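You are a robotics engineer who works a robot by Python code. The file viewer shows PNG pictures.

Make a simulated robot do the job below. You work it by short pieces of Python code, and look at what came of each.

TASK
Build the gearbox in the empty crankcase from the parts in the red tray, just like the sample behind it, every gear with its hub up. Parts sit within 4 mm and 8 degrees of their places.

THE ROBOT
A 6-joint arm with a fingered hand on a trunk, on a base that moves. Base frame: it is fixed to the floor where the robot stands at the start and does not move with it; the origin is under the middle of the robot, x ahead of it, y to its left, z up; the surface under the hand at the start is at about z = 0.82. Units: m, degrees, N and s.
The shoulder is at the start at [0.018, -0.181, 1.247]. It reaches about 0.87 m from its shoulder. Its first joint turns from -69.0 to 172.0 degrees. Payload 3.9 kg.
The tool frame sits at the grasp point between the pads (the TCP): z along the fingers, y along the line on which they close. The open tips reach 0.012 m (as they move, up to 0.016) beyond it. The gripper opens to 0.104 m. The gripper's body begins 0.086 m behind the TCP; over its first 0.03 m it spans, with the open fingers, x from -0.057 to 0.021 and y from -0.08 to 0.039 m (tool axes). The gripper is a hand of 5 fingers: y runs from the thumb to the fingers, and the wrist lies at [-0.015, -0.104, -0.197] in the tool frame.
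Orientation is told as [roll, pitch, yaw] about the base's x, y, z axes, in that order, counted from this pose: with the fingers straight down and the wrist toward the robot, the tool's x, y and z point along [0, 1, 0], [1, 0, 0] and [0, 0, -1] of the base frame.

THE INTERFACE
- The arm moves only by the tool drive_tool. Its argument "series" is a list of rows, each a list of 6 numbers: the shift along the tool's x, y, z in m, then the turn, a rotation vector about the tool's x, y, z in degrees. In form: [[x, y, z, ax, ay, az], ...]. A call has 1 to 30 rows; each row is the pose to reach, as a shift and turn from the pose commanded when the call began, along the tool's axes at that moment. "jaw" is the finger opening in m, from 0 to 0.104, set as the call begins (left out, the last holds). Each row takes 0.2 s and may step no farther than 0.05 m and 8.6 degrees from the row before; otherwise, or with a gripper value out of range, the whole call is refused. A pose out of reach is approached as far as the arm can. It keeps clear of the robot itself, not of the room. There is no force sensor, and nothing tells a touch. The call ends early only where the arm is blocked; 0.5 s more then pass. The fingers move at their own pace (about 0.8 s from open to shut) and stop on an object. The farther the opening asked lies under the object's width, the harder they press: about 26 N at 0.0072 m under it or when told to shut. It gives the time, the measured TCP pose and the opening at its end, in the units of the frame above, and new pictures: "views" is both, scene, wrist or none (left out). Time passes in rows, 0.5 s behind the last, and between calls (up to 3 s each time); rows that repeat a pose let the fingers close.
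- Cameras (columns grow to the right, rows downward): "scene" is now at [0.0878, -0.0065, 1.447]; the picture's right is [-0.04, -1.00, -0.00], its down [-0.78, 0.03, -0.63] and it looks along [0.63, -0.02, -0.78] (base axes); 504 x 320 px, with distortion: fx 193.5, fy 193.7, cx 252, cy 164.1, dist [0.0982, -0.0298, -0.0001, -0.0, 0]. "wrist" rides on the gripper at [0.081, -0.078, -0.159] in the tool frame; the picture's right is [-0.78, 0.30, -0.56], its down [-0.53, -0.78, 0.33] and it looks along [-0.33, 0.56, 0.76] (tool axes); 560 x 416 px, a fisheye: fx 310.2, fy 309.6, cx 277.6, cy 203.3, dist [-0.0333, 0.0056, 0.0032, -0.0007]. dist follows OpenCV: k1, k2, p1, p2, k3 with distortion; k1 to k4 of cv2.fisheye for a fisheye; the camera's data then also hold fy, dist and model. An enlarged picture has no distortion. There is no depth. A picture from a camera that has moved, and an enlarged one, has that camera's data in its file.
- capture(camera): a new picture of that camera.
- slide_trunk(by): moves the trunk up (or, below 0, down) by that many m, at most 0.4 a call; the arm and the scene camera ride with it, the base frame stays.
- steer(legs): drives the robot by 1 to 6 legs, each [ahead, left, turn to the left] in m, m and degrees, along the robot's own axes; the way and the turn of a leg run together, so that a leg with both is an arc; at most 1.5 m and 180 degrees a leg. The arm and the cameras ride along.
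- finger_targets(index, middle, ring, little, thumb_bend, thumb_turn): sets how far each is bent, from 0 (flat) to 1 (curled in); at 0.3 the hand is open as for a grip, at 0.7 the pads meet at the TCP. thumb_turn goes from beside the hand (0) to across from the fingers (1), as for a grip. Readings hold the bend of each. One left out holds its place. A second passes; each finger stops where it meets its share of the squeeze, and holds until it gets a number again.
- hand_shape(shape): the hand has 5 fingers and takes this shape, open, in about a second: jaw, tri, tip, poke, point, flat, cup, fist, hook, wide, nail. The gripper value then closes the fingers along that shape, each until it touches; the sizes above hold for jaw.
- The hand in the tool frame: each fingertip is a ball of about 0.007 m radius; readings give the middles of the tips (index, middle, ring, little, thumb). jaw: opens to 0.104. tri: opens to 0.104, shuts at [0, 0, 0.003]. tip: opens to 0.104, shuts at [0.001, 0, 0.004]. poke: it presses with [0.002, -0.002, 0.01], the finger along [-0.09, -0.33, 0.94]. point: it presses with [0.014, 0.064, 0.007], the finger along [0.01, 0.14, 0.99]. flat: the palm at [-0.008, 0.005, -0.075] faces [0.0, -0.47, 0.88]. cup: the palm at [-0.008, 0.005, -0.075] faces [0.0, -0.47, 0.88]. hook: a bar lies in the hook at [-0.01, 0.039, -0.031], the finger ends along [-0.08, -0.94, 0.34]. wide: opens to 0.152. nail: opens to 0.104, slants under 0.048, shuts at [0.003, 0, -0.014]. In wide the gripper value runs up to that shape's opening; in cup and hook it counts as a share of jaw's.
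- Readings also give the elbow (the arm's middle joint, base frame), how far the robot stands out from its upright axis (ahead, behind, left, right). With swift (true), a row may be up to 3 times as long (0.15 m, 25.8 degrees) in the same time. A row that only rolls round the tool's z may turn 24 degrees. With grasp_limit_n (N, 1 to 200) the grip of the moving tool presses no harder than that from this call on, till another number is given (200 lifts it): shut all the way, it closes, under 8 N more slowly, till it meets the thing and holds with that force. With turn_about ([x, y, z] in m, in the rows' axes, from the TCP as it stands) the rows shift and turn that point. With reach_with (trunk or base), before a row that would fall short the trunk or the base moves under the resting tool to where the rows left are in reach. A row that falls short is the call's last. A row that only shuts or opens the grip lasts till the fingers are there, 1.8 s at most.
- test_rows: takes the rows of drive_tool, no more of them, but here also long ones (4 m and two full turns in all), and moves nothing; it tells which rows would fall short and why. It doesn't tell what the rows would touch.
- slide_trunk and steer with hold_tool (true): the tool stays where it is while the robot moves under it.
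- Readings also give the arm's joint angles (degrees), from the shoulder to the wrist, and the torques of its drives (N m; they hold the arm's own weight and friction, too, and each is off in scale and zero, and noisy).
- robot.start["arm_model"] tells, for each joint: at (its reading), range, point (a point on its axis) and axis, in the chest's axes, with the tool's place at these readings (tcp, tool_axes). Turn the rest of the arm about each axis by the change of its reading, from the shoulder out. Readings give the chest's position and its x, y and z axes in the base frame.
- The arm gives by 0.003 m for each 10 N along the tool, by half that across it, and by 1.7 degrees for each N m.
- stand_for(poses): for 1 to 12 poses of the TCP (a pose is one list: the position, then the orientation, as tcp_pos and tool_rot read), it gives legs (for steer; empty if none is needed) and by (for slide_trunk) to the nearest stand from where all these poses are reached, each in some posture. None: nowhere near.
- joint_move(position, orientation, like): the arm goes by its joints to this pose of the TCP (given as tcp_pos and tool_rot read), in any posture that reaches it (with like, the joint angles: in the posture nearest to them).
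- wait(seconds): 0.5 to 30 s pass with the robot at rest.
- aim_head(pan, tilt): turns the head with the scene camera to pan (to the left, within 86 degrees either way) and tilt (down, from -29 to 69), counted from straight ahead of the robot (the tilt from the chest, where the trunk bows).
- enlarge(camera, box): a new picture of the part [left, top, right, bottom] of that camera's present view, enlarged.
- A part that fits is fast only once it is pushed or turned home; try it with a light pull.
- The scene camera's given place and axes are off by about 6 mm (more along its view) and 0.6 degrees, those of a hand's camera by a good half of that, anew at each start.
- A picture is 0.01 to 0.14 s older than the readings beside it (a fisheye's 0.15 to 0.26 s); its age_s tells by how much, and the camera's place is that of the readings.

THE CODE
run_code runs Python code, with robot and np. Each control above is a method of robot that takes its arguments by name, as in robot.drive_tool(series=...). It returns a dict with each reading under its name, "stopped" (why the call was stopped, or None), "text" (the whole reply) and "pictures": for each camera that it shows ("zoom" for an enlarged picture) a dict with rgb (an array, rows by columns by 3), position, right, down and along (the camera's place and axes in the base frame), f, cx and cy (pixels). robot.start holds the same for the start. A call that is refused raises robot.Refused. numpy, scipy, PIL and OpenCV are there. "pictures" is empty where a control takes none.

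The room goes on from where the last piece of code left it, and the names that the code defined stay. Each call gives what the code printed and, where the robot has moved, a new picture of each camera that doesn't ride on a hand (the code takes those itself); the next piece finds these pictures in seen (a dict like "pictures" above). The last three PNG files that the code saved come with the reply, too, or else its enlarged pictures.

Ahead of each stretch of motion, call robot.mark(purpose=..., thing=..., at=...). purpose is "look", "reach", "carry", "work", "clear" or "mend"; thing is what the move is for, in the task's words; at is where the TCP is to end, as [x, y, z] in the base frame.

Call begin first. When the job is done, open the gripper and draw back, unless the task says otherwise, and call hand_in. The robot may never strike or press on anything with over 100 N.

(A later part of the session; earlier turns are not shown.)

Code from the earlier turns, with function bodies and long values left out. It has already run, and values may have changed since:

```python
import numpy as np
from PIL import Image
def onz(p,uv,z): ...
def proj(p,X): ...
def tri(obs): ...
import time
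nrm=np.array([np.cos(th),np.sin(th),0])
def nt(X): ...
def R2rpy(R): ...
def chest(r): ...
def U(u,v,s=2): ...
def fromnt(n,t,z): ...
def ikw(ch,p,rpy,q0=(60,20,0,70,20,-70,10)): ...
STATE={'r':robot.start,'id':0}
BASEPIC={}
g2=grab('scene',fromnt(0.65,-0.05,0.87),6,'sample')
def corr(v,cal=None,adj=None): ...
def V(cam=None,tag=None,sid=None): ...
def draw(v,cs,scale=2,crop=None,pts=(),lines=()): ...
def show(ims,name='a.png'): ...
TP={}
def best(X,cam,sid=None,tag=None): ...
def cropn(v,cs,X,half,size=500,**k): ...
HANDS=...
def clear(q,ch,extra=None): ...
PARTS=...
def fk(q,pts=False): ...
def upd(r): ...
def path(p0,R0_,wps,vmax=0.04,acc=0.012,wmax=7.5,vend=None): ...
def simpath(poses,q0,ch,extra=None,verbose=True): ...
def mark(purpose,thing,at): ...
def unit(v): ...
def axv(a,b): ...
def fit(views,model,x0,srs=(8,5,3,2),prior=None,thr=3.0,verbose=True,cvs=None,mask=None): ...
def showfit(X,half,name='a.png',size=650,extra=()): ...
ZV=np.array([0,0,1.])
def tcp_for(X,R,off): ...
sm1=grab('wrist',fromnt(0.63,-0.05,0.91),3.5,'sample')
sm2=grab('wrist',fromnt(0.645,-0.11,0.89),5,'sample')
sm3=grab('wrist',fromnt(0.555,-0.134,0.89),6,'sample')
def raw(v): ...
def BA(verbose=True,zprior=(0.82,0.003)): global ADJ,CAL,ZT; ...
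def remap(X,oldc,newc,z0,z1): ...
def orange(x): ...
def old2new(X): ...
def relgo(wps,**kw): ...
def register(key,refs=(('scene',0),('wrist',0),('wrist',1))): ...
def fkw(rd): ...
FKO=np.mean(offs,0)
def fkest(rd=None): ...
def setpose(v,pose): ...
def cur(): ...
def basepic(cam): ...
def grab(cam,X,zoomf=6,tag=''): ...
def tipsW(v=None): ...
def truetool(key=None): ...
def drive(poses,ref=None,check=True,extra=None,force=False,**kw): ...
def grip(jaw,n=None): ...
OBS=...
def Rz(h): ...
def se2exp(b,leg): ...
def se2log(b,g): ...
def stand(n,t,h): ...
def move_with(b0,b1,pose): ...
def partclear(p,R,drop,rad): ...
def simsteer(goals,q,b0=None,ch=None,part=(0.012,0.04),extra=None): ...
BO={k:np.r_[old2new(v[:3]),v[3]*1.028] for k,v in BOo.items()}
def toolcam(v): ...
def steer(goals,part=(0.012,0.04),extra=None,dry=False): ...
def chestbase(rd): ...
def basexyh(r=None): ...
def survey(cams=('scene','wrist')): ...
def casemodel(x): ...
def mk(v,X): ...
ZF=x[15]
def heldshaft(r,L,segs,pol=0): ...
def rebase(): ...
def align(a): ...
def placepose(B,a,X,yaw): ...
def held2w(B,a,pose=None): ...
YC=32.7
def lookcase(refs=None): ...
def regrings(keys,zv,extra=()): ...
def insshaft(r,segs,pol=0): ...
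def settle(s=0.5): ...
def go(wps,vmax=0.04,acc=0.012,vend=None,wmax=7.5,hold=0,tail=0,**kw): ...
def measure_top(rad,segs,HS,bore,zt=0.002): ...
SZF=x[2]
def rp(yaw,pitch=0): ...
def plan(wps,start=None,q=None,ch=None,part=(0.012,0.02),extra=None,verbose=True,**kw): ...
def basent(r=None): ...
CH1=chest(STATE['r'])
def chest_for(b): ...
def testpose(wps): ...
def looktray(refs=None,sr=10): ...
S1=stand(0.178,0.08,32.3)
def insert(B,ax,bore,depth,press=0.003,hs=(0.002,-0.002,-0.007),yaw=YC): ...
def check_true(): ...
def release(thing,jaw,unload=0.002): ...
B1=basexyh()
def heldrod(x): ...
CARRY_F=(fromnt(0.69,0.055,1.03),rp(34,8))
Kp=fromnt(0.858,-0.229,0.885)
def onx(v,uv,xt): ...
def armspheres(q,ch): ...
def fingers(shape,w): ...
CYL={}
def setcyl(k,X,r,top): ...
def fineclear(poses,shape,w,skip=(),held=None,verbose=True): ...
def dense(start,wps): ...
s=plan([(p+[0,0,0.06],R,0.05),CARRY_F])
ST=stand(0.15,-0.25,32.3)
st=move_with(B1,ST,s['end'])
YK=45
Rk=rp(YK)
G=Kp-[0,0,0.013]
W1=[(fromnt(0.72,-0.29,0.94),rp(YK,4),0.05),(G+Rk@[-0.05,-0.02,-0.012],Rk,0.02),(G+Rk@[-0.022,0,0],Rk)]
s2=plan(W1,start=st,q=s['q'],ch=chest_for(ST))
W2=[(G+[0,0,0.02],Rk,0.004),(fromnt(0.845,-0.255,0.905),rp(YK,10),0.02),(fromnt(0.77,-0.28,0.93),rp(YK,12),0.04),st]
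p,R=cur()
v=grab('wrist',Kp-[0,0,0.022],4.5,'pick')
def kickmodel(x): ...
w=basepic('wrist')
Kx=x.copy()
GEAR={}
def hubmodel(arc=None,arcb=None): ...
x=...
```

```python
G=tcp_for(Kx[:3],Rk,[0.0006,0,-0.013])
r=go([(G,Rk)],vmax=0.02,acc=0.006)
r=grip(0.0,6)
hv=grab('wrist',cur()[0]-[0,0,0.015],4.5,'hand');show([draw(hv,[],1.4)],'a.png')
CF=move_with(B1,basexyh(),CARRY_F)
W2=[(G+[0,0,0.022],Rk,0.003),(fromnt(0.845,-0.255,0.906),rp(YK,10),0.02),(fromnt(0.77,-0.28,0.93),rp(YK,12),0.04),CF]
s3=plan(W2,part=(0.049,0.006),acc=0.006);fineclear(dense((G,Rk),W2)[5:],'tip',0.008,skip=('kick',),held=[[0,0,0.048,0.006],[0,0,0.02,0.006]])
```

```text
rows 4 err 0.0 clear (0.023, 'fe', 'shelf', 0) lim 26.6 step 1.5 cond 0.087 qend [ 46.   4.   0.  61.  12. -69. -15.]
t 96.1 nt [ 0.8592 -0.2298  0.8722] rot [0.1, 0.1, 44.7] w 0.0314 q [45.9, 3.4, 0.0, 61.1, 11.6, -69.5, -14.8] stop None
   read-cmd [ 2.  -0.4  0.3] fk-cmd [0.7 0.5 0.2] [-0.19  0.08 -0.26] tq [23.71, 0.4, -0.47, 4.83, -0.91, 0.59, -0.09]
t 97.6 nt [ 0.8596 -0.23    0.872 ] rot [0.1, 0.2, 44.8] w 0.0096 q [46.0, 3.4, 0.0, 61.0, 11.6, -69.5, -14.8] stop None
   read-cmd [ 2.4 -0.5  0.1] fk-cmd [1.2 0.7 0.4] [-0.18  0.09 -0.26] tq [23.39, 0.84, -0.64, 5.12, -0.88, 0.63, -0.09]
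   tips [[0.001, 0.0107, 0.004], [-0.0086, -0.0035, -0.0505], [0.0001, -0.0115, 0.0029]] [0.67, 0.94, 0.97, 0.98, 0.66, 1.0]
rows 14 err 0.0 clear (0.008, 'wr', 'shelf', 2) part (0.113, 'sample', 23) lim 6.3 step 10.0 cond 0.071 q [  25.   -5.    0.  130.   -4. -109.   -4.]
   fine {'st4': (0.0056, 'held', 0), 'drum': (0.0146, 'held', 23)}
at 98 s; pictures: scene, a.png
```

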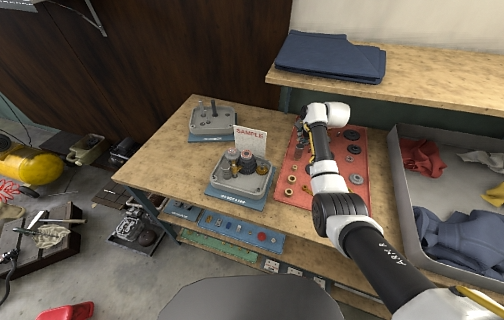

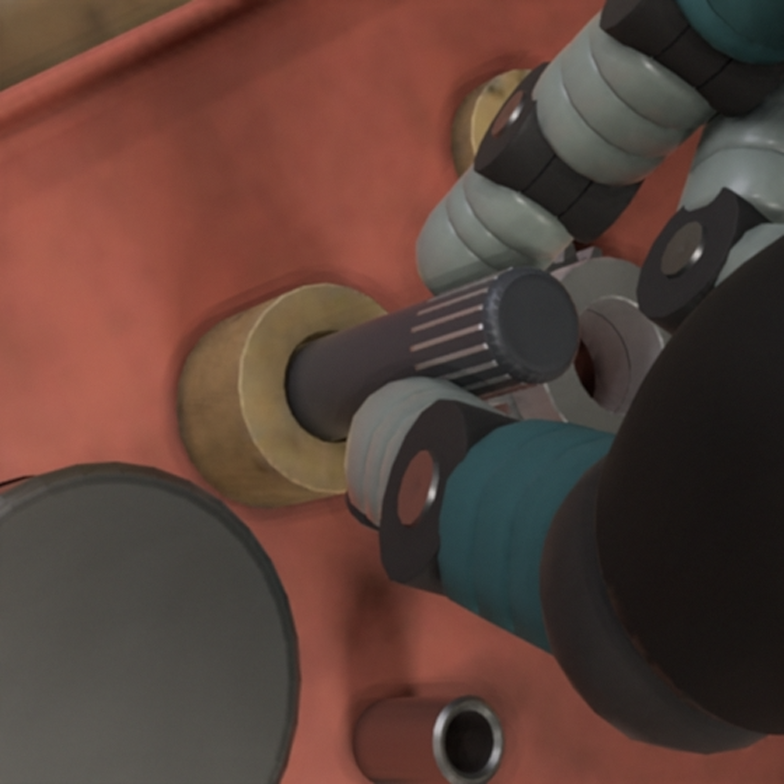

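```python
mark('carry','splined kick shaft',BO['bK'][:3]+[0,0,0.032])
def liftrows(p,R,hs): return [(p+[0,0,h],R) for h in hs]
L_=liftrows(G,Rk,[0.006,0.014,0.021,0.023])
ps=L_+path(*L_[-1],W2[1:],acc=0.008)
r=drive(ps);print(np.array(r['fingertips'])[[0,4]].tolist())
LK=0.060
def heldkick(x):
    c=x[:3];ax=axv(x[3],x[4])
    return [('s',c-ax*0.002,c-ax*0.004,0.0061,[-1,1],0),('s',c-ax*0.044,c-ax*0.057,0.006,[-1,1],0),('c',c-ax*0.0005,0.0056,ax,[(115,245)],0),('c',c-ax*(LK-0.0005),0.0056,ax,[(-60,60)],0)]
hv=grab('wrist',cur()[0]-[0,0,0.02],4.5,'hand')
x=fit([hv],heldkick,[0.001,0.0005,0.013,0,0],cvs=[toolcam(hv)],srs=(16,10,5,3,2),thr=1.5,prior=lambda x:[(x[2]-0.013)/0.0002]);print(x[:3],np.degrees(x[3:5]));HS=x.copy()
showfit(x[:3]-[0,0,0.025],0.035,size=800)
```

```text
rows 15 err 0.0 clear (0.005, 'fe', 'shelf', 3) lim 6.3 step 11.3 cond 0.071 qend [  25.   -5.    0.  130.   -4. -109.   -4.]
t 101.0 nt [ 0.6605 -0.2764  1.0313] rot [0.1, -8.0, 33.7] w 0.0096 q [25.9, -5.6, 0.0, 129.9, -4.3, -108.9, -4.5] stop None
   read-cmd [0.6 0.4 1.3] fk-cmd [2.2 1.1 2.8] [ 0.03 -0.05 -0.03] tq [16.16, -0.66, -0.61, 2.88, -0.54, 0.78, -0.13]
[[0.001, 0.0107, 0.004], [-0.0001, -0.0113, 0.0032]]
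   fit [(0, 0, 8, 0.41, 0.75), (1, 0, 16, 0.03, 1.0), (2, 0, 27, 0.09, 0.7), (3, 0, 25, -0.15, 0.68)] sd [0.06 0.07 0.1  0.95 0.94]
[ 0.0012 -0.      0.013 ] [ 2.9938 -0.9343]
at 101 s; pictures: scene, a.png
```

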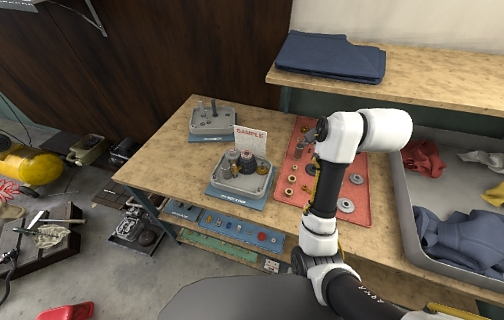

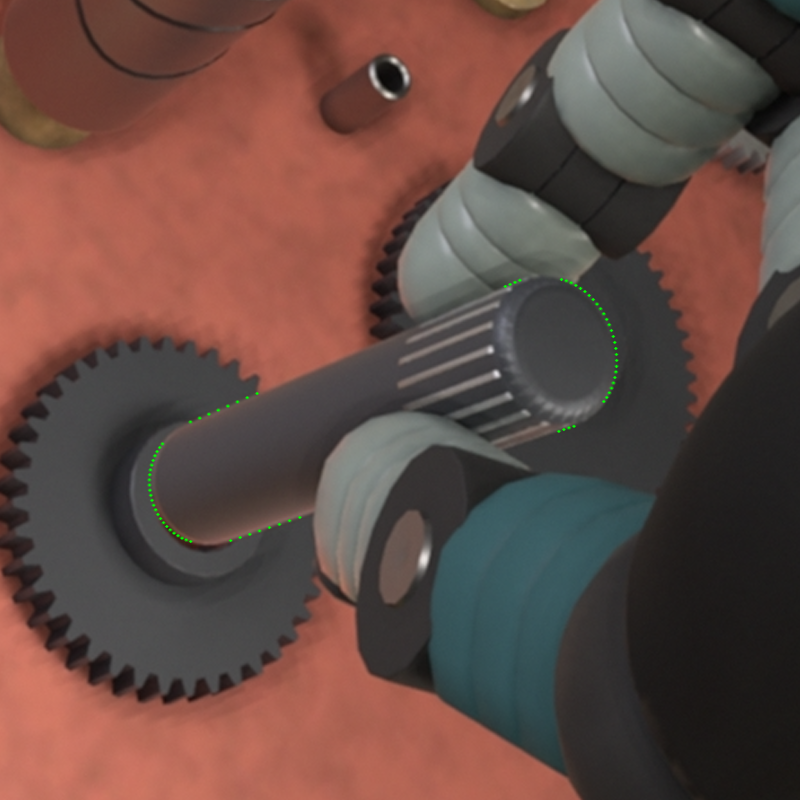

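```python
for k in('kick',): CYL.pop(k)
r=steer([S1],part=(0.048,0.007));B1=basexyh()
hv=grab('wrist',cur()[0]-[0,0,0.02],4.5,'hand')
x=fit([hv],heldkick,HS,cvs=[toolcam(hv)],srs=(10,5,3,2),thr=1.5,prior=lambda x:[(x[2]-0.013)/0.0002]);print(x[:3],np.degrees(x[3:5]));HS=x.copy()
ax=axv(x[3],x[4]);B=x[:3]-ax*LK
assert np.abs(x[3:5]).max()<0.12
p1,R1=placepose(B,ax,BO['bK'][:3]+[0,0,0.010],YC)
W=[(p1+[0,0,0.085],R1,0.06),(p1,R1)];fineclear(dense(cur(),W),'tip',0.01,held=[[0,0,0.048,0.006]])
r=go(W,acc=0.01,vend=0.006);r=settle()
lookcase()
hv=grab('wrist',cur()[0]-[0,0,0.02],4.5,'hand')
x=fit([hv],heldkick,HS,cvs=[toolcam(hv)],srs=(10,5,3,2),thr=1.5,prior=lambda x:[(x[2]-0.013)/0.0002]);print(x[:3],np.degrees(x[3:5]));HS=x.copy()
showfit(x[:3]-[0,0,0.025],0.04,size=800,extra=[])
ax=axv(x[3],x[4]);B=x[:3]-ax*LK;Bw,aw=held2w(B,ax);print('bottom-bore',(Bw-BO['bK'][:3])*1000,'tilt',np.degrees(aw[:2]))
zv=grab('wrist',BO['bK'][:3],6,'case');show([draw(zv,[(BO['bK'][:3],BO['bK'][3]),(BO['bK'][:3],0.006),(Bw,0.006)],1.5)],'b.png')
```

```text
legs [[0.147, 0.296, 0.2]] clear (0.052, 'hand', 'shelf') part (0.013, 'card') nmax 0.178 tcp end [0.6906 0.0558 1.0339]
t 103.7 nt [0.6932 0.0543 1.0323] rot [-0.1, -7.5, 34.0] w 0.0096 q [26.4, -5.9, 0.0, 129.4, -4.8, -109.4, -4.8] stop None
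   base 0.179 0.079 32.348019522223375 miss [ 1.2 -0.8  0. ] read-cmd [1.5 1.1 2.3] fk-cmd [2.3 1.6 3. ] [-0.     -8.     33.9868]
   fit [(0, 0, 8, 1.32, 0.5), (1, 0, 15, 0.83, 0.47), (2, 0, 27, -0.0, 0.93), (3, 0, 25, -0.01, 1.0)] sd [0.06 0.06 0.1  0.84 0.81]
[0.001  0.0001 0.013 ] [ 2.5277 -0.5049]
   fine {}
rows 13 err 0.0 clear (0.042, 'fore', 'stack', 4) lim 7.6 step 12.3 cond 0.075 qend [ 55.  -1.   0.  50.  -1. -64.   0.]
t 106.7 nt [0.9287 0.1336 0.9218] rot [-0.5, -2.2, 32.7] w 0.0097 q [55.3, -1.3, 0.0, 50.1, -1.9, -64.4, 0.5] stop None
   read-cmd [ 2.6 -0.9 -1.5] fk-cmd [1.5 0.5 0.2] [-0.42  0.14 -0.13] tq [26.54, -0.2, -0.58, 5.37, -1.12, 0.74, -0.09]
('wrist', 66) ('scene', 0) 82 [3.4252 2.0028]
('wrist', 66) ('wrist', 8) 152 [2.9313 1.7688]
('wrist', 66) [-0.19  0.6   0.95] [-0.329 -0.024 -0.113] med 0.077
   rebase [-0.22 -1.33 -1.25] [-0.28  0.18 -0.1 ]
   fit [(0, 0, 7, 0.89, 0.43), (1, 0, 15, -0.22, 0.87), (2, 0, 27, -0.04, 0.93), (3, 0, 23, 0.01, 1.0)] sd [0.06 0.07 0.1  0.87 0.8 ]
[ 0.0006 -0.0004  0.013 ] [ 1.1312 -0.6454]
bottom-bore [ 0.6929 -1.2749  8.7875] tilt [-0.9161 -0.5902]
at 107 s; pictures: scene, a.png, b.png
```

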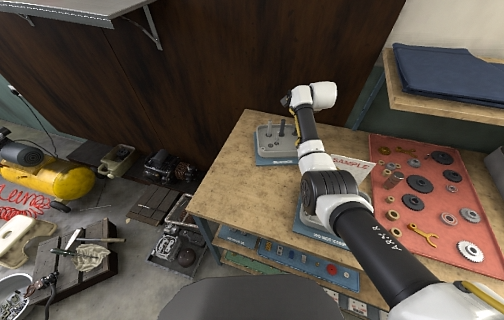

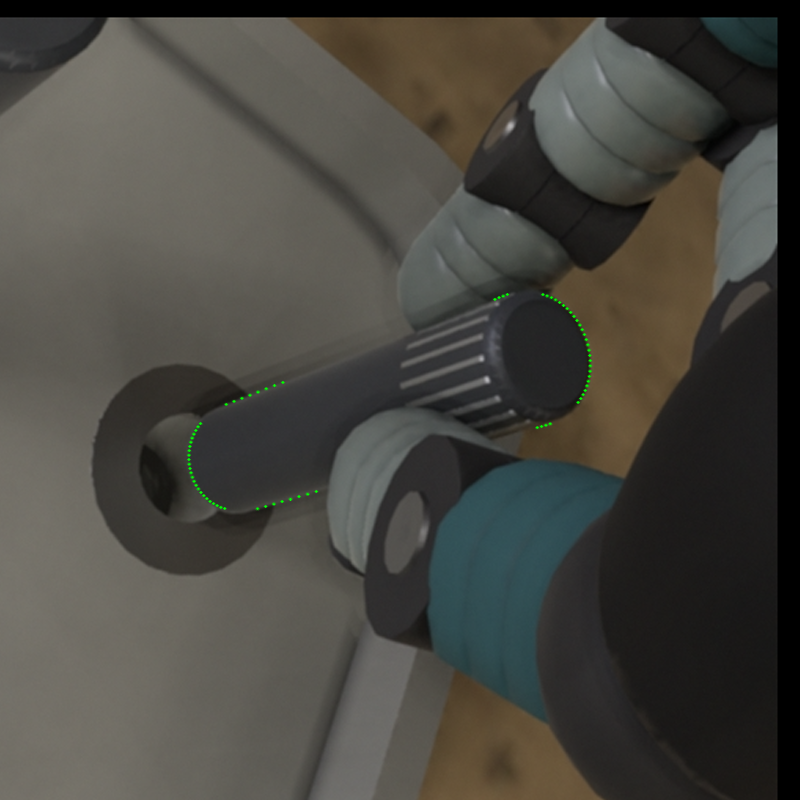

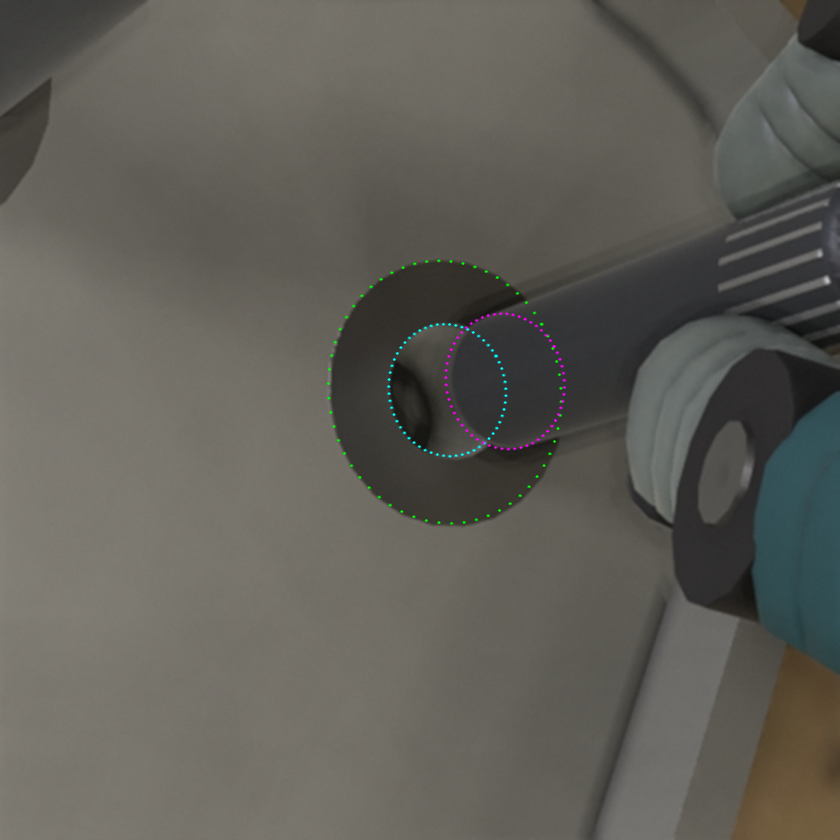

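```python
ps=[placepose(B,ax,BO['bK'][:3]+[0,0,h],YC) for h in (0.004,0.0015,-0.001,-0.005,-0.011,-0.016,-0.0185)]
r=drive(ps);r=settle();print(r['joint torques']);pt,Rt=check_true()
hv=grab('wrist',cur()[0]-[0,0,0.02],4.5,'hand')
Tw,_=held2w(HS[:3],ax,(pt,Rt));print('top-bore if no slip',(Tw-BO['bK'][:3])*1000)
sk=fit([g2,sm2,V('wrist','table',5)[-2] if False else sm1],lambda x:[('c',x[:3]-[0,0,0.0005],0.0056,ZV,[(100,260)],0)],old2new(TP['skick']),srs=(6,4,3,2));print('sample kick top',(sk[2]-SZF)*1000)
show([draw(hv,[(BO['bK'][:3],BO['bK'][3]),(BO['bK'][:3]+[0,0,sk[2]-SZF-0.0005],0.0056)],1.5)],'a.png')
```

```text
rows 7 err 0.0 clear (0.051, 'hand', 'case', 6) lim 21.9 step 2.7 cond 0.069 qend [ 56.  -1.   0.  44.  -2. -60.   0.]
t 108.8 nt [0.928  0.1367 0.8979] rot [-0.5, -1.2, 32.7] w 0.0086 q [56.0, -1.5, 0.0, 44.4, -2.1, -60.4, 0.8] stop None
   read-cmd [1.5 1.6 3.1] fk-cmd [1.3 1.8 4. ] [-0.02 -0.14 -0.07] tq [24.06, -0.19, -0.25, 4.15, -0.81, 0.57, -0.09]
[23.88, -0.48, -0.32, 4.41, -0.86, 0.55, -0.08]
('wrist', 68) ('scene', 0) 60 [-4.0826 -2.3619]
('wrist', 68) ('wrist', 8) 109 [-3.1597 -1.4924]
('wrist', 68) [ 0.74 -1.29 -2.57] [0.126 0.074 0.185] med 0.078
   true-cmd [-0.48  1.01  2.93]
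top-bore if no slip [-0.5077  0.9698 44.4323]
   fit [(0, 0, 33, 0.08, 0.97), (0, 1, 33, -0.17, 0.85), (0, 2, 33, 0.03, 1.0)] sd [0.15 0.07 0.24]
sample kick top 43.3639283904812
at 109 s; pictures: scene, a.png
```

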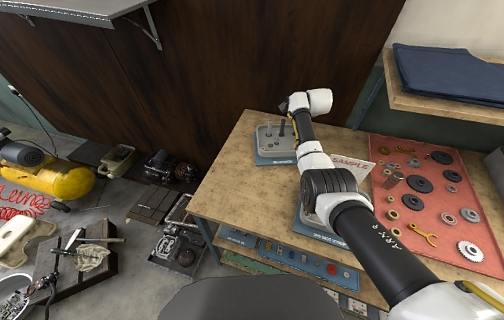

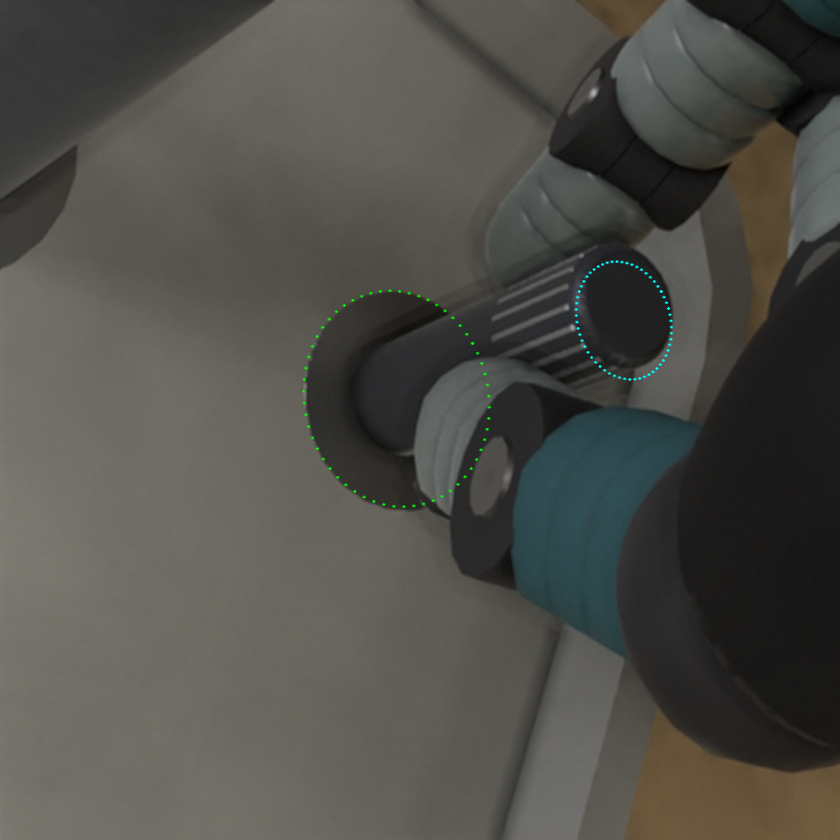

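```python
setcyl('cK',BO['bK'],0.006,ZF+0.0445)
sd1=fit([g2,sm3,V('wrist','sample',0)[-1]],lambda x:[('c',x[:3],x[3],ZV,None,1)],[*old2new(TP['sdw2']),0.003],srs=(8,5,3,2));print('sample dowel top over floor',(sd1[2]-SZF)*1000,sd1[3],'boss',(BO['w2'][2]-ZF)*1000)
showfit(sd1[:3],0.02,'a.png',500,extra=[('c',sd1[:3],0.0045,ZV,None,0),('c',np.r_[sd1[:2],BO['w2'][2]],0.0045,ZV,[(-90,90)],0),('c',np.r_[sd1[:2],BO['w2'][2]],0.011,ZV,None,0)])
def approach(X,yaw,hz,tvia=None,zlow=0.888):
    n_,t_,_=nt(X);tv=t_ if tvia is None else tvia
    W=[]
    if n_>0.80:
        W+=[(fromnt(0.715,tv,0.93),rp(yaw,4),0.06),(fromnt(0.80,tv,zlow),rp(yaw),0.04)]
        if n_>0.90: W+=[(fromnt(n_-0.03,t_*0.7+tv*0.3,zlow-0.005),rp(yaw),0.02)]
    else: W+=[(fromnt(n_*0.7+0.69*0.3,t_,0.95),rp(yaw),0.05)]
    return W+[(np.r_[X[:2],hz],rp(yaw))]
def trip(ST,X,yaw,hz,gz,shape,w,tvia=None,skip=(),carry=None,q=None,part=(0.015,0.02)):
    carry=carry or CARRY_F
    s=plan([(cur()[0]+[0,0,0.07],cur()[1],0.05),carry],verbose=False) if q is None else dict(q=q,end=carry)
    b0=basexyh();simsteer([ST],s['q'],part=part);st=move_with(b0,ST,s['end'])
    W=approach(X,yaw,hz,tvia);Wg=W[:-1]+[(*W[-1],0.005),(np.r_[X[:2],gz],rp(yaw))]
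    s2=plan(Wg,start=st,q=s['q'],ch=move_with(b0,ST,chest(STATE['r'])));fineclear(dense(st,Wg),shape,w,skip)
    return W
X1=fromnt(*PARTS['dow1'],0.845);X2=fromnt(*PARTS['dow2'],0.845)
trip(stand(0.15,-0.2,32.3),X1,32.7,0.868,0.8445,'tip',0.024,tvia=-0.30,skip=('dow1',))
for st_ in[(0.178,-0.25,50),(0.178,-0.2,55),(0.178,-0.25,55),(0.178,-0.3,50)]:
    for y in (15,25):
        print(st_,y);trip(stand(*st_),X2,y,0.868,0.8445,'tip',0.024,tvia=-0.34,skip=('dow2',))
```

```text
fit [(0, 0, 53, 0.29, 0.3), (0, 1, 47, -0.03, 0.51)] sd [0.03 0.04 0.17 0.02]
sample dowel top over floor 28.619922895720016 0.0036591237210794113 boss 13.569847470758734
legs [[-0.128, -0.249, -0.044]] clear (0.055, 'hand', 'shelf') part (0.008, 'card') nmax 0.179 tcp end [ 0.661  -0.2234  1.03  ]
rows 11 err 0.0 clear (0.033, 'wr', 'shelf', 7) part (0.102, 'card', 0) lim 7.8 step 10.9 cond 0.072 q [ 36.  12.   0.  70.  13. -68.  -5.]
   fine {'L1h': (0.0096, 'index', 76), 'st4': (0.0115, 'index', 76), 'L1': (0.0128, 'index', 76), 'D1': (0.0131, 'thumb', 76)}
(0.178, -0.25, 50) 15
legs [[-0.166, -0.284, 17.656]] clear (0.056, 'hand', 'shelf') part (0.012, 'card') nmax 0.179 tcp end [ 0.6719 -0.1169  1.03  ]
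rows 17 err 0.0194 clear (-0.036, 'fore', 'shelf', 14) part (0.018, 'card', 0) lim -19.7 step 27.1 cond 0.002 q [-86. 133.   0.  51.  32.   7. 137.]
   fine {}
(0.178, -0.25, 50) 25
legs [[-0.166, -0.284, 17.656]] clear (0.056, 'hand', 'shelf') part (0.012, 'card') nmax 0.179 tcp end [ 0.6719 -0.1169  1.03  ]
rows 17 err 0.0685 clear (0.011, 'elbow', 'bin', 4) part (0.018, 'card', 0) lim 6.0 step 23.4 cond 0.003 q [ 41.  37.   0.  46.  28. -54.   0.]
   fine {}
(0.178, -0.2, 55) 15
legs [[-0.151, -0.235, 22.656]] clear (0.07, 'hand', 'card') part (0.02, 'card') nmax 0.179 tcp end [ 0.6584 -0.0244  1.03  ]
rows 19 err 0.4786 clear (-0.029, 'fore', 'shelf', 16) part (0.015, 'card', 9) lim -15.0 step 84.7 cond 0.0 q [-81. 128.   0.  60. 118.   3.  50.]
   fine {}
(0.178, -0.2, 55) 25
legs [[-0.151, -0.235, 22.656]] clear (0.07, 'hand', 'card') part (0.02, 'card') nmax 0.179 tcp end [ 0.6584 -0.0244  1.03  ]
rows 19 err 0.3924 clear (0.011, 'wr', 'shelf', 14) part (0.015, 'card', 9) lim -8.4 step 50.2 cond 0.001 q [ 27.  50.   0.  52.  43. -52.   2.]
   fine {}
(0.178, -0.25, 55) 15
legs [[-0.179, -0.278, 22.656]] clear (0.065, 'hand', 'shelf') part (0.016, 'card') nmax 0.179 tcp end [ 0.6584 -0.0744  1.03  ]
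rows 18 err 0.1125 clear (-0.035, 'fore', 'shelf', 15) part (0.022, 'card', 4) lim -15.0 step 40.0 cond 0.006 q [-81. 125.   0.  59.  40.   1. 124.]
   fine {}
(0.178, -0.25, 55) 25
legs [[-0.179, -0.278, 22.656]] clear (0.065, 'hand', 'shelf') part (0.016, 'card') nmax 0.179 tcp end [ 0.6584 -0.0744  1.03  ]
rows 18 err 0.3956 clear (-0.028, 'fore', 'shelf', 15) part (0.022, 'card', 4) lim -15.5 step 41.9 cond 0.001 q [-81. 130.   0.  60.  97.   8.  64.]
   fine {}
(0.178, -0.3, 50) 15
legs [[-0.191, -0.328, 17.656]] clear (0.056, 'hand', 'shelf') part (0.011, 'card') nmax 0.179 tcp end [ 0.6719 -0.1669  1.03  ]
rows 16 err 0.0 clear (-0.007, 'elbow', 'bin', 8) part (0.049, 'card', 0) lim 7.2 step 13.7 cond 0.056 q [ 43.  30.   0.  46.  12. -55.  17.]
   fine {}
(0.178, -0.3, 50) 25
legs [[-0.191, -0.328, 17.656]] clear (0.056, 'hand', 'shelf') part (0.011, 'card') nmax 0.179 tcp end [ 0.6719 -0.1669  1.03  ]
rows 16 err 0.0 clear (0.004, 'elbow', 'bin', 8) part (0.049, 'card', 0) lim 7.1 step 14.1 cond 0.045 q [ 44.  32.   0.  45.  21. -55.   4.]
   fine {}
at 109 s; pictures: a.png
```

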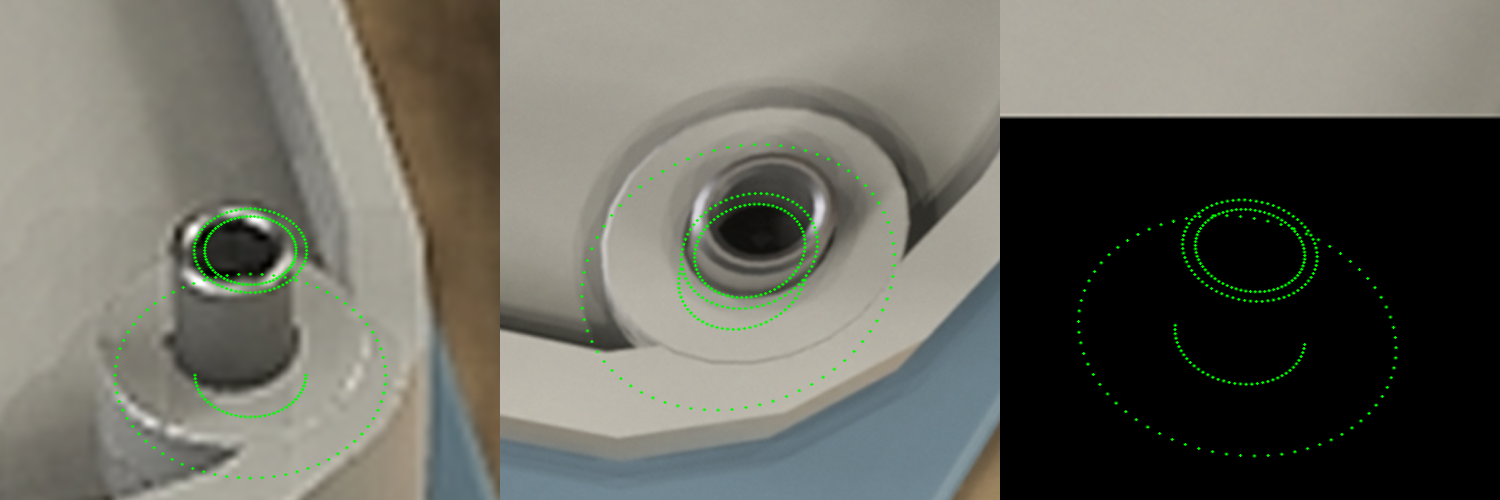

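```python
print([k for k in BASEPIC if k[0]=='scene'])
b1_,b31=BASEPIC[('scene',1)],BASEPIC[('scene',31)]
show([draw(b1_,[],4)[240:680,1200:1920],draw(b31,[],4)[400:1000,1540:2016]],'a.png')
X,e=tri([(corr(g2),(393.3,211)),(corr(sm3),proj(corr(sm3),sd1[:3])+np.array([13,-40])*(2*0.02*sm3['f']/((sd1[:3]-corr(sm3)['position'])@corr(sm3)['along']))/500)]);print(nt(X),(X[2]-SZF)*1000,e)
cs=[(X,0.0048),(np.r_[X[:2],BO['w2'][2]],0.0048),(np.r_[X[:2],BO['w2'][2]],0.011)]
show([cropn(g2,cs,X,0.02),cropn(sm3,cs,X,0.02)],'b.png')
```

```text
[('scene', 0), ('scene', 1), ('scene', 8), ('scene', 31), ('scene', 55)]
[ 0.5648 -0.1334  0.8915] 25.119895463585394 [np.float64(0.00037541168039418774), np.float64(0.0003754116803942089)]
at 109 s; pictures: a.png, b.png
```

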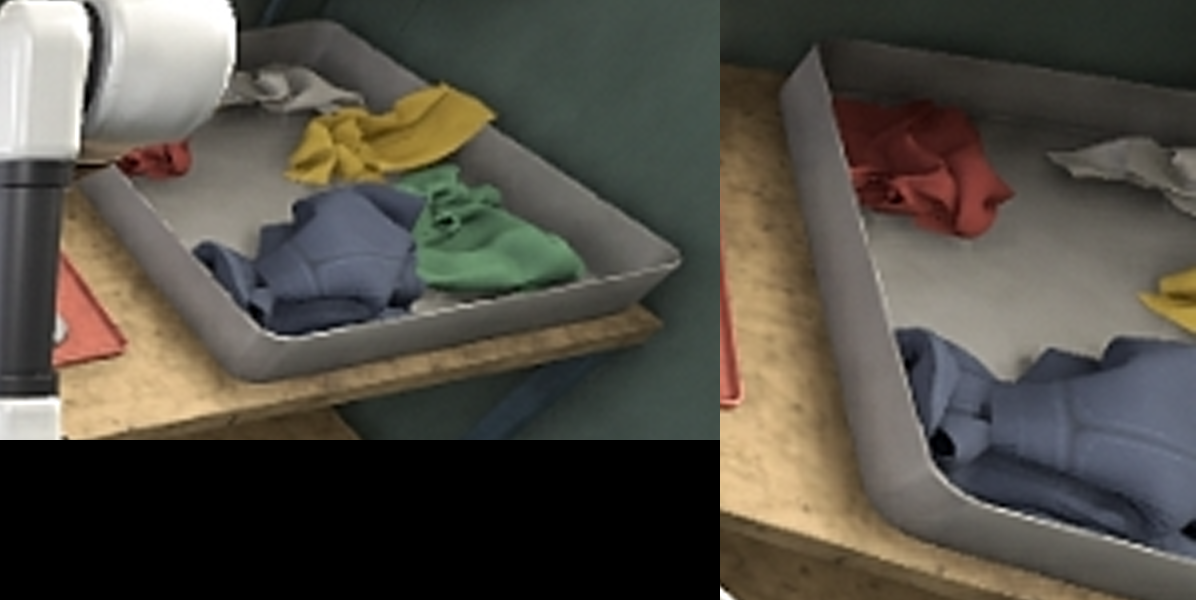

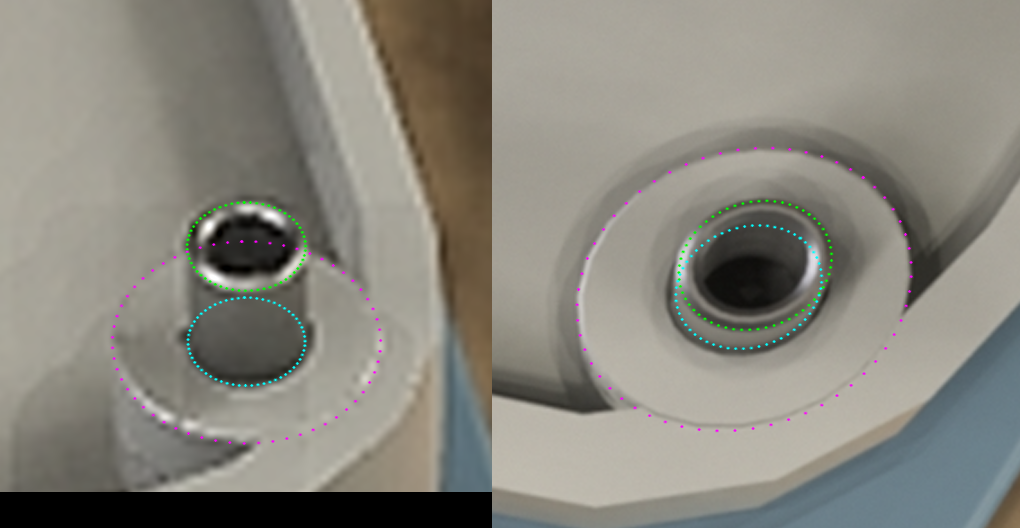

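```python
X,e=tri([(corr(b1_),U(1472,575,4)),(corr(b31),U(1765,885,4))]);print('bin rim corner',nt(X),e)
print(nt(onz(corr(b31),U(1540+95,400+47,4),X[2])),nt(onz(corr(b31),U(1540+155,400+500,4),0.82)),nt(onz(corr(b31),U(1540+62,400+95,4),0.82)))
OBS['bin']=(0.485,1.09,-1.05,-0.575,0.8,0.895)
rng=np.random.default_rng(0)
QF=np.array([25,-6,0,130,-4,-108,-4.]);QF=ikw(CH1,CARRY_F[0],R2rpy(CARRY_F[1]),QF)[0];B10=stand(0.1776,0.0792,32.2875)
def mkW(v,X,hz):
    n_,t_,_=nt(X);yaw=v['yaw']
    if n_>0.80:
        W=[(fromnt(v['n1'],v['t1'],v['z1']),rp(v['y1'],v['p1']),0.06),(fromnt(min(0.80,n_-0.03),v['t2'],0.887),rp((yaw+v['y1'])/2),0.04)]
        if n_>0.89: W+=[(fromnt(n_-0.025,t_*0.8+v['t2']*0.2,0.884),rp(yaw),0.02)]
    else: W=[(fromnt(n_*0.7+0.69*0.3,t_*0.7+v['t1']*0.3,0.945),rp(yaw,v['p1']*0.3),0.05)]
    return W+[(np.r_[X[:2],hz],rp(yaw))]
def evalv(v,X,hz,gz,shape,w,skip,held,full=False):
    ST=stand(v['n'],v['t'],v['h']);st=move_with(B10,ST,CARRY_F);ch=move_with(B10,ST,CH1)
    W=mkW(v,X,hz);Wg=W[:-1]+[(*W[-1],0.005),(np.r_[X[:2],gz],rp(v['yaw']))]
    ps=path(*st,Wg,vmax=0.03,acc=0.03)
    s=simpath(ps,QF,ch,verbose=False)
    if s['err']>1e-3: return -1-s['err'],s
    fc=fineclear(ps[:-1],shape,w,skip,held,verbose=False);f=min([a[0] for a in fc.values()]+[0.015])
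    pc=min(partclear(p_,R_,0.02,0.04)[0] for p_,R_ in ps[:4])
    m=min((s['clear'][0])/0.02,(s['lim']-2)/4.5,(s['cond']-0.02)/0.035,(s['q'][3]-12)/15,(s['Q'][:,1].min()+19)/4,f/0.008,pc/0.012,1.0)
    travel=np.hypot(v['t']-0.08,v['n']-0.178)+abs(v['h']-32.3)*0.004+sum(np.linalg.norm(a[0]-b[0]) for a,b in zip(ps[1:],ps[:-1]))*0.7+np.abs(np.diff(s['Q'],axis=0)).sum()*0.0005
    s['fine']=fc;s['m']=m
    return m-0.25*travel,s
def search(X,hz,gz,shape,w,skip=(),yaws=(10,45),held=None,N=260,init=None):
    n_,t_,_=nt(X)
    lo=dict(n=0.02,t=-0.45,h=15,yaw=yaws[0],n1=0.68,t1=-0.42,z1=0.905,y1=5,p1=0,t2=-0.45);hi=dict(n=0.18,t=-0.08,h=60,yaw=yaws[1],n1=0.73,t1=-0.2,z1=0.96,y1=55,p1=10,t2=-0.2)
    v=dict(n=min(0.178,n_-0.69),t=t_+0.05,h=32.3+max(0,n_-0.9)*130,yaw=np.mean(yaws),n1=0.715,t1=min(t_,-0.29),z1=0.93,y1=34,p1=4,t2=min(t_,-0.30))
    if init: v.update(init)
    v={k:float(np.clip(a,lo[k],hi[k])) for k,a in v.items()}
    f,s=evalv(v,X,hz,gz,shape,w,skip,held)
    for i in range(N):
        sc=0.25*(1-i/N)+0.02
        v2={k:float(np.clip(a+(rng.random()<0.45)*rng.normal()*sc*(hi[k]-lo[k]),lo[k],hi[k])) for k,a in v.items()}
        f2,s2=evalv(v2,X,hz,gz,shape,w,skip,held)
        if f2>f: v,f,s=v2,f2,s2
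    print({k:round(a,3) for k,a in v.items()},'\n   score',round(f,2),'m',s.get('m'),'clear',s['clear'],'lim',round(s['lim'],1),'cond',round(s['cond'],3),'q',s['q'].round(0),'fine',s.get('fine'))
    return v
t0=time.time()
VD1=search(X1,0.868,0.8445,'tip',0.024,('dow1',),(28,40))
VD2=search(X2,0.868,0.8445,'tip',0.024,('dow2',),(5,40));print(time.time()-t0)
```

```text
bin rim corner [ 0.515  -0.5854  0.8955] [np.float64(0.0011920486775377171), np.float64(0.0011920486775379138)]
[ 1.0422 -0.5734  0.8955] [ 0.5367 -0.5917  0.82  ] [ 1.0585 -0.5842  0.82  ]
{'n': 0.18, 't': -0.08, 'h': 22.736, 'yaw': 32.209, 'n1': 0.729, 't1': -0.256, 'z1': 0.96, 'y1': 28.671, 'p1': 0.105, 't2': -0.266} 
   score 0.89 m 1.0 clear (0.034, 'wr', 'shelf', 8) lim 8.8 cond 0.074 q [ 35.  14.   0.  72.  21. -70. -14.] fine {'drum': (0.008, 'index', 5)}
{'n': 0.18, 't': -0.261, 'h': 45.293, 'yaw': 23.635, 'n1': 0.725, 't1': -0.239, 'z1': 0.945, 'y1': 50.808, 'p1': 8.514, 't2': -0.286} 
   score 0.49 m 0.7 clear (0.014, 'wr', 'shelf', 9) lim 10.9 cond 0.045 q [ 49.  30.   0.  39.  21. -53.  -1.] fine {'drum': (0.0104, 'index', 5)}
18.318885803222656
at 109 s; pictures: none, as the robot has not moved
```

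```python
ZLOW=0.877
def mkW(v,X,hz):
    n_,t_,_=nt(X);yaw=v['yaw']
    if n_>0.80:
        W=[(fromnt(v['n1'],v['t1'],v['z1']),rp(v['y1'],v['p1']),0.06),(fromnt(min(0.80,n_-0.03),v['t2'],ZLOW+0.003),rp((yaw+v['y1'])/2),0.04)]
        if n_>0.89: W+=[(fromnt(n_-0.025,t_*0.8+v['t2']*0.2,ZLOW),rp(yaw),0.02)]
    else: W=[(fromnt(n_*0.7+0.69*0.3,t_*0.7+v['t1']*0.3,0.945),rp(yaw,v['p1']*0.3),0.05)]
    return W+[(np.r_[X[:2],hz],rp(yaw))]
def evalv(v,X,hz,gz,shape,w,skip,held,full=False):
    ST=stand(v['n'],v['t'],v['h']);st=move_with(B10,ST,CARRY_F);ch=move_with(B10,ST,CH1)
    W=mkW(v,X,hz);Wg=W[:-1]+[(*W[-1],0.005),(np.r_[X[:2],gz],rp(v['yaw']))]
    ps=path(*st,Wg,vmax=0.03,acc=0.03)
    s=simpath(ps,QF,ch,verbose=False)
    if s['err']>1e-3: return -3-s['err'],s
    pd=path(*st,W,vmax=0.01,acc=0.01,wmax=3)
    fc=fineclear(pd,shape,w,skip,held,verbose=False);f=min([a[0] for a in fc.values()]+[0.015])
    pc=min(partclear(p_,R_,0.02,0.04)[0] for p_,R_ in pd[:14])
    sc_=min(clear(QF,move_with(B10,se2exp(B10,np.array(se2log(B10,ST))*a),CH1))[0] for a in(0.3,0.6))
    nmax=max(se2exp(B10,np.array(se2log(B10,ST))*a)[:2]@nrm[:2] for a in(0.3,0.5,0.7))
    m=min(min(s['clear'][0],sc_)/0.02,(s['lim']-2)/4.5,(s['cond']-0.02)/0.035,(s['q'][3]-12)/15,(s['Q'][:,1].min()+19)/4,f/0.014,pc/0.012,1+(0.185-nmax)/0.01,1.0)
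    travel=np.hypot(v['t']-0.08,v['n']-0.178)+abs(v['h']-32.3)*0.004+sum(np.linalg.norm(a[0]-b[0]) for a,b in zip(ps[1:],ps[:-1]))*0.7+np.abs(np.diff(s['Q'],axis=0)).sum()*0.0005
    s['fine']=fc;s['m']=round(float(m),2)
    return m-0.25*travel,s
def to_tray(v,X,hz,jaw,thing,gz,shape=None,lift=0.07):
    p,R=cur()
    r=go([(p+[0,0,lift],R,0.05),CARRY_F],acc=0.01,**({} if shape else dict(jaw=jaw)))
    mark('reach',thing,np.r_[X[:2],gz])
    r=steer([stand(v['n'],v['t'],v['h'])]);assert not r['stopped']
    if shape: upd(robot.hand_shape(shape=shape))
    r=go(mkW(v,X,hz),vend=0.008,jaw=jaw);assert not r['stopped']
    settle()
def from_tray(v,X,hz,hs=(0.005,0.013,0.022)):
    p,R=cur();L_=liftrows(p,R,hs);W=mkW(v,X,hz)[:-1][::-1]
    return drive(L_+path(*L_[-1],W+[move_with(B1,basexyh(),CARRY_F)],acc=0.012))
VD1=search(X1,0.868,0.8445,'tip',0.024,('dow1',),(28,40),init=VD1,N=200)
VD2=search(X2,0.868,0.8445,'tip',0.024,('dow2',),(5,40),init=VD2,N=200)
```

```text
{'n': 0.18, 't': -0.08, 'h': 21.293, 'yaw': 28.0, 'n1': 0.719, 't1': -0.26, 'z1': 0.96, 'y1': 23.319, 'p1': 0.507, 't2': -0.279} 
   score 0.89 m 1.0 clear (0.036, 'wr', 'shelf', 8) lim 9.1 cond 0.076 q [ 36.  12.   0.  71.  17. -69. -11.] fine {'drum': (0.0142, 'index', 17)}
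{'n': 0.18, 't': -0.289, 'h': 46.497, 'yaw': 16.895, 'n1': 0.73, 't1': -0.3, 'z1': 0.938, 'y1': 36.779, 'p1': 3.514, 't2': -0.309} 
   score 0.74 m 0.96 clear (0.02, 'wr', 'shelf', 9) lim 9.0 cond 0.053 q [ 47.  27.   0.  41.  12. -53.  12.] fine {}
at 109 s; pictures: none, as the robot has not moved
```

```python
CARRY_F=(fromnt(0.688,0.055,1.042),rp(34,10));QF=ikw(CH1,CARRY_F[0],R2rpy(CARRY_F[1]),QF)[0];print(QF)
r=release('splined kick shaft',0.03,0.002)
to_tray(VD1,X1,0.868,0.024,'dowel',0.8445)
looktray((('scene',0),('wrist',45),('wrist',60)))
def dowmodel(x):
    c=x[:3]
    return [('s',c-ZV*0.003,c-ZV*0.016,x[3],[-1,1],0),('c',c-ZV*0.0003,x[3]-0.0002,ZV,[(115,245)],0),('c',np.r_[c[:2],x[4]],x[3]-0.0002,ZV,[(-60,60)],0)]
v=grab('wrist',X1-[0,0,0.008],6,'pick')
vs=[v,best(X1-[0,0,0.01],'wrist',1),best(X1-[0,0,0.01],'scene',0)]
x=fit(vs,dowmodel,[*X1,0.0047,0.825],srs=(14,10,5,3,2));print(nt(x[:3]),x[3:]);DW=x.copy()
showfit(x[:3]-[0,0,0.01],0.02,'a.png',500)
```

```text
[  25.7798   -6.0566    0.      131.6247   -4.5104 -108.4745   -4.9256]
t 110.6 nt [0.9278 0.1364 0.8982] rot [-0.5, -1.0, 32.6] w 0.0304 q [56.0, -1.5, 0.0, 44.5, -2.1, -60.5, 0.8] stop None
   read-cmd [1.4 1.3 1.4] fk-cmd [0.9 2.9 1.9] [-0.04 -0.1  -0.07] tq [25.94, -0.51, -0.58, 5.09, -1.11, 0.72, -0.1]
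rows 12 err 0.0 clear (0.037, 'fore', 'stack', 5) lim 6.2 step 13.7 cond 0.069 qend [  26.   -6.    0.  132.   -5. -109.   -5.]
t 113.4 nt [0.6892 0.0537 1.0418] rot [0.1, -9.8, 34.1] w 0.0257 q [26.5, -7.2, 0.0, 131.6, -5.7, -109.3, -5.8] stop None
   read-cmd [ 1.5 -1.  -0.2] fk-cmd [1.1 0.6 1.8] [-0.09  0.08  0.1 ] tq [15.91, -0.78, -0.64, 2.62, -0.38, 0.83, -0.06]
legs [[-0.041, -0.152, -11.051]] clear (0.043, 'hand', 'shelf') part (0.025, 'card') nmax 0.183 tcp end [ 0.6752 -0.1982  1.0448]
t 115.5 nt [ 0.6757 -0.2003  1.0427] rot [0.0, -9.6, 23.2] w 0.0257 q [26.6, -6.9, 0.0, 131.5, -5.5, -109.4, -5.6] stop None
   base 0.1793 -0.0815 21.361699656627625 miss [-0.4 -1.6  0.1] read-cmd [0.2 0.4 0.7] fk-cmd [ 1.9 -0.3  1.8] [  0.     -10.      23.0181]
rows 10 err 0.0 clear (0.035, 'wr', 'shelf', 9) lim 7.1 step 9.3 cond 0.071 qend [ 37.  12.   0.  74.  17. -73. -10.]
t 118.0 nt [ 0.8502 -0.2706  0.8684] rot [0.3, 0.4, 27.9] w 0.0257 q [37.1, 11.8, 0.0, 74.2, 16.5, -73.5, -9.7] stop None
   read-cmd [1.5 1.2 0.4] fk-cmd [2.7 1.  1.4] [ 0.02  0.23 -0.1 ] tq [21.78, 1.93, -0.37, 4.86, -1.0, 0.76, -0.1]
('wrist', 73) ('scene', 0) 76 [-3.008  -2.7734]
('wrist', 73) ('wrist', 45) 228 [-2.9787 -2.3661]
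('wrist', 73) ('wrist', 60) 250 [-2.9933 -2.3223]
('wrist', 73) [ 0.02 -2.83 -0.09] [-0.071 -0.111  0.13 ] med 0.07
   rebase [0.77 2.42 0.74] [ 0.09  0.13 -0.1 ]
   fit [(0, 0, 11, -0.41, 0.64), (0, 1, 16, 0.06, 1.0), (0, 2, 16, -0.06, 1.0), (1, 0, 19, 0.6, 0.53), (1, 1, 22, -0.62, 0.68), (1, 2, 27, -0.29, 0.78), (2, 0, 15, 0.27, 0.73), (2, 1, 25, -0.01, 1.0), (2, 2, 25, -0.11, 1.0)] sd [0.06 0.03 0.11 0.02 0.09]
[ 0.8493 -0.2707  0.8427] [0.0049 0.8252]
at 118 s; pictures: scene, a.png
```

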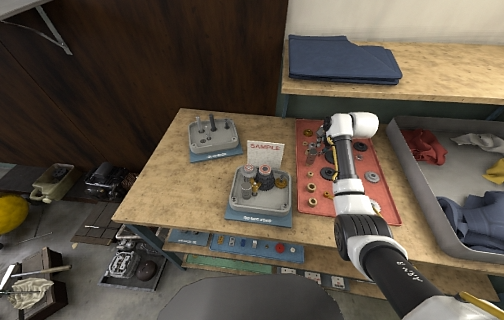

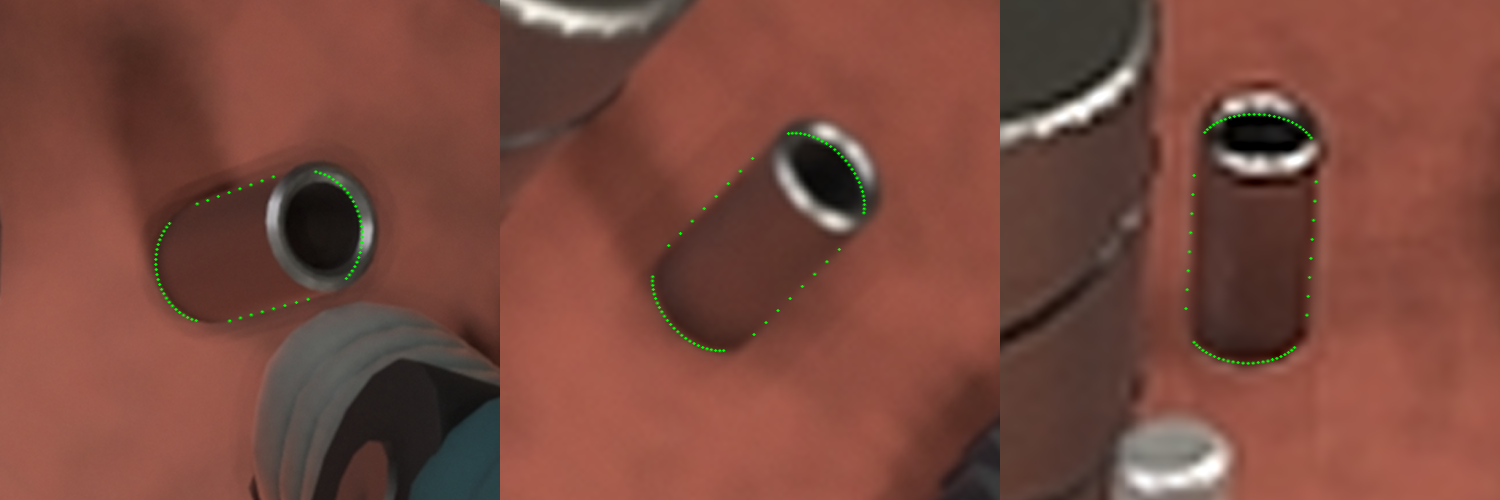

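```python
def dowmodel(x):
    c=x[:3]
    return [('s',c-ZV*0.003,c-ZV*0.016,0.0049,[-1,1],0),('c',c,x[3],ZV,None,1),('c',np.r_[c[:2],x[4]],0.0047,ZV,[(-60,60)],0)]
x=fit(vs,dowmodel,[*DW[:2],0.845,0.0035,0.825],srs=(6,4,3,2));print(nt(x[:3]),x[3:]);DW=x.copy()
showfit(x[:3]-[0,0,0.01],0.02,'a.png',500)
assert abs(x[2]-0.845)<0.0015
Rk=rp(VD1['yaw']);G=tcp_for(DW[:3],Rk,[0.0006,-0.0002,-0.001])
r=go([(G+[0,0,0.014],Rk,0.006),(G,Rk)],vmax=0.02,acc=0.006)
r=grip(0.0,5)
hv=grab('wrist',cur()[0]-[0,0,0.006],6,'hand');show([draw(hv,[],1.4)],'b.png')
```

```text
fit [(0, 0, 11, -0.4, 0.55), (0, 1, 15, 0.09, 1.0), (0, 2, 16, -0.01, 0.94), (1, 0, 61, -0.18, 0.75), (1, 1, 72, 0.28, 0.97), (1, 2, 72, 0.35, 0.85), (2, 0, 15, -0.26, 0.67), (2, 1, 25, 0.22, 1.0), (2, 2, 25, 0.01, 1.0)] sd [0.04 0.02 0.06 0.01 0.08]
[ 0.8497 -0.2708  0.8438] [0.0034 0.8248]
rows 4 err 0.0 clear (0.038, 'wr', 'shelf', 0) lim 34.6 step 1.4 cond 0.113 qend [ 36.  12.   0.  71.  17. -69. -11.]
t 119.5 nt [ 0.8497 -0.2736  0.8431] rot [0.0, 0.4, 28.0] w 0.0257 q [36.1, 11.6, 0.0, 71.1, 16.3, -69.5, -10.8] stop None
   read-cmd [ 0.1 -2.3  0.3] fk-cmd [ 1.7 -2.4  1.2] [-0.39  0.07 -0.1 ] tq [20.65, 2.92, -0.45, 5.25, -0.82, 0.75, -0.12]
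t 120.8 nt [ 0.8498 -0.2738  0.8434] rot [-0.1, 0.5, 27.9] w 0.0057 q [36.1, 11.6, 0.0, 71.1, 16.3, -69.5, -10.8] stop None
   read-cmd [ 0.2 -2.5  0.6] fk-cmd [ 1.6 -2.6  1.2] [-0.38  0.06 -0.1 ] tq [21.0, 2.47, -0.45, 4.86, -0.9, 0.7, -0.12]
   tips [[0.001, 0.007, 0.0035], [-0.0082, -0.0035, -0.0486], [-0.0001, -0.0132, 0.0035]] [0.68, 0.94, 0.96, 0.98, 0.66, 1.0]
at 121 s; pictures: scene, a.png, b.png
```

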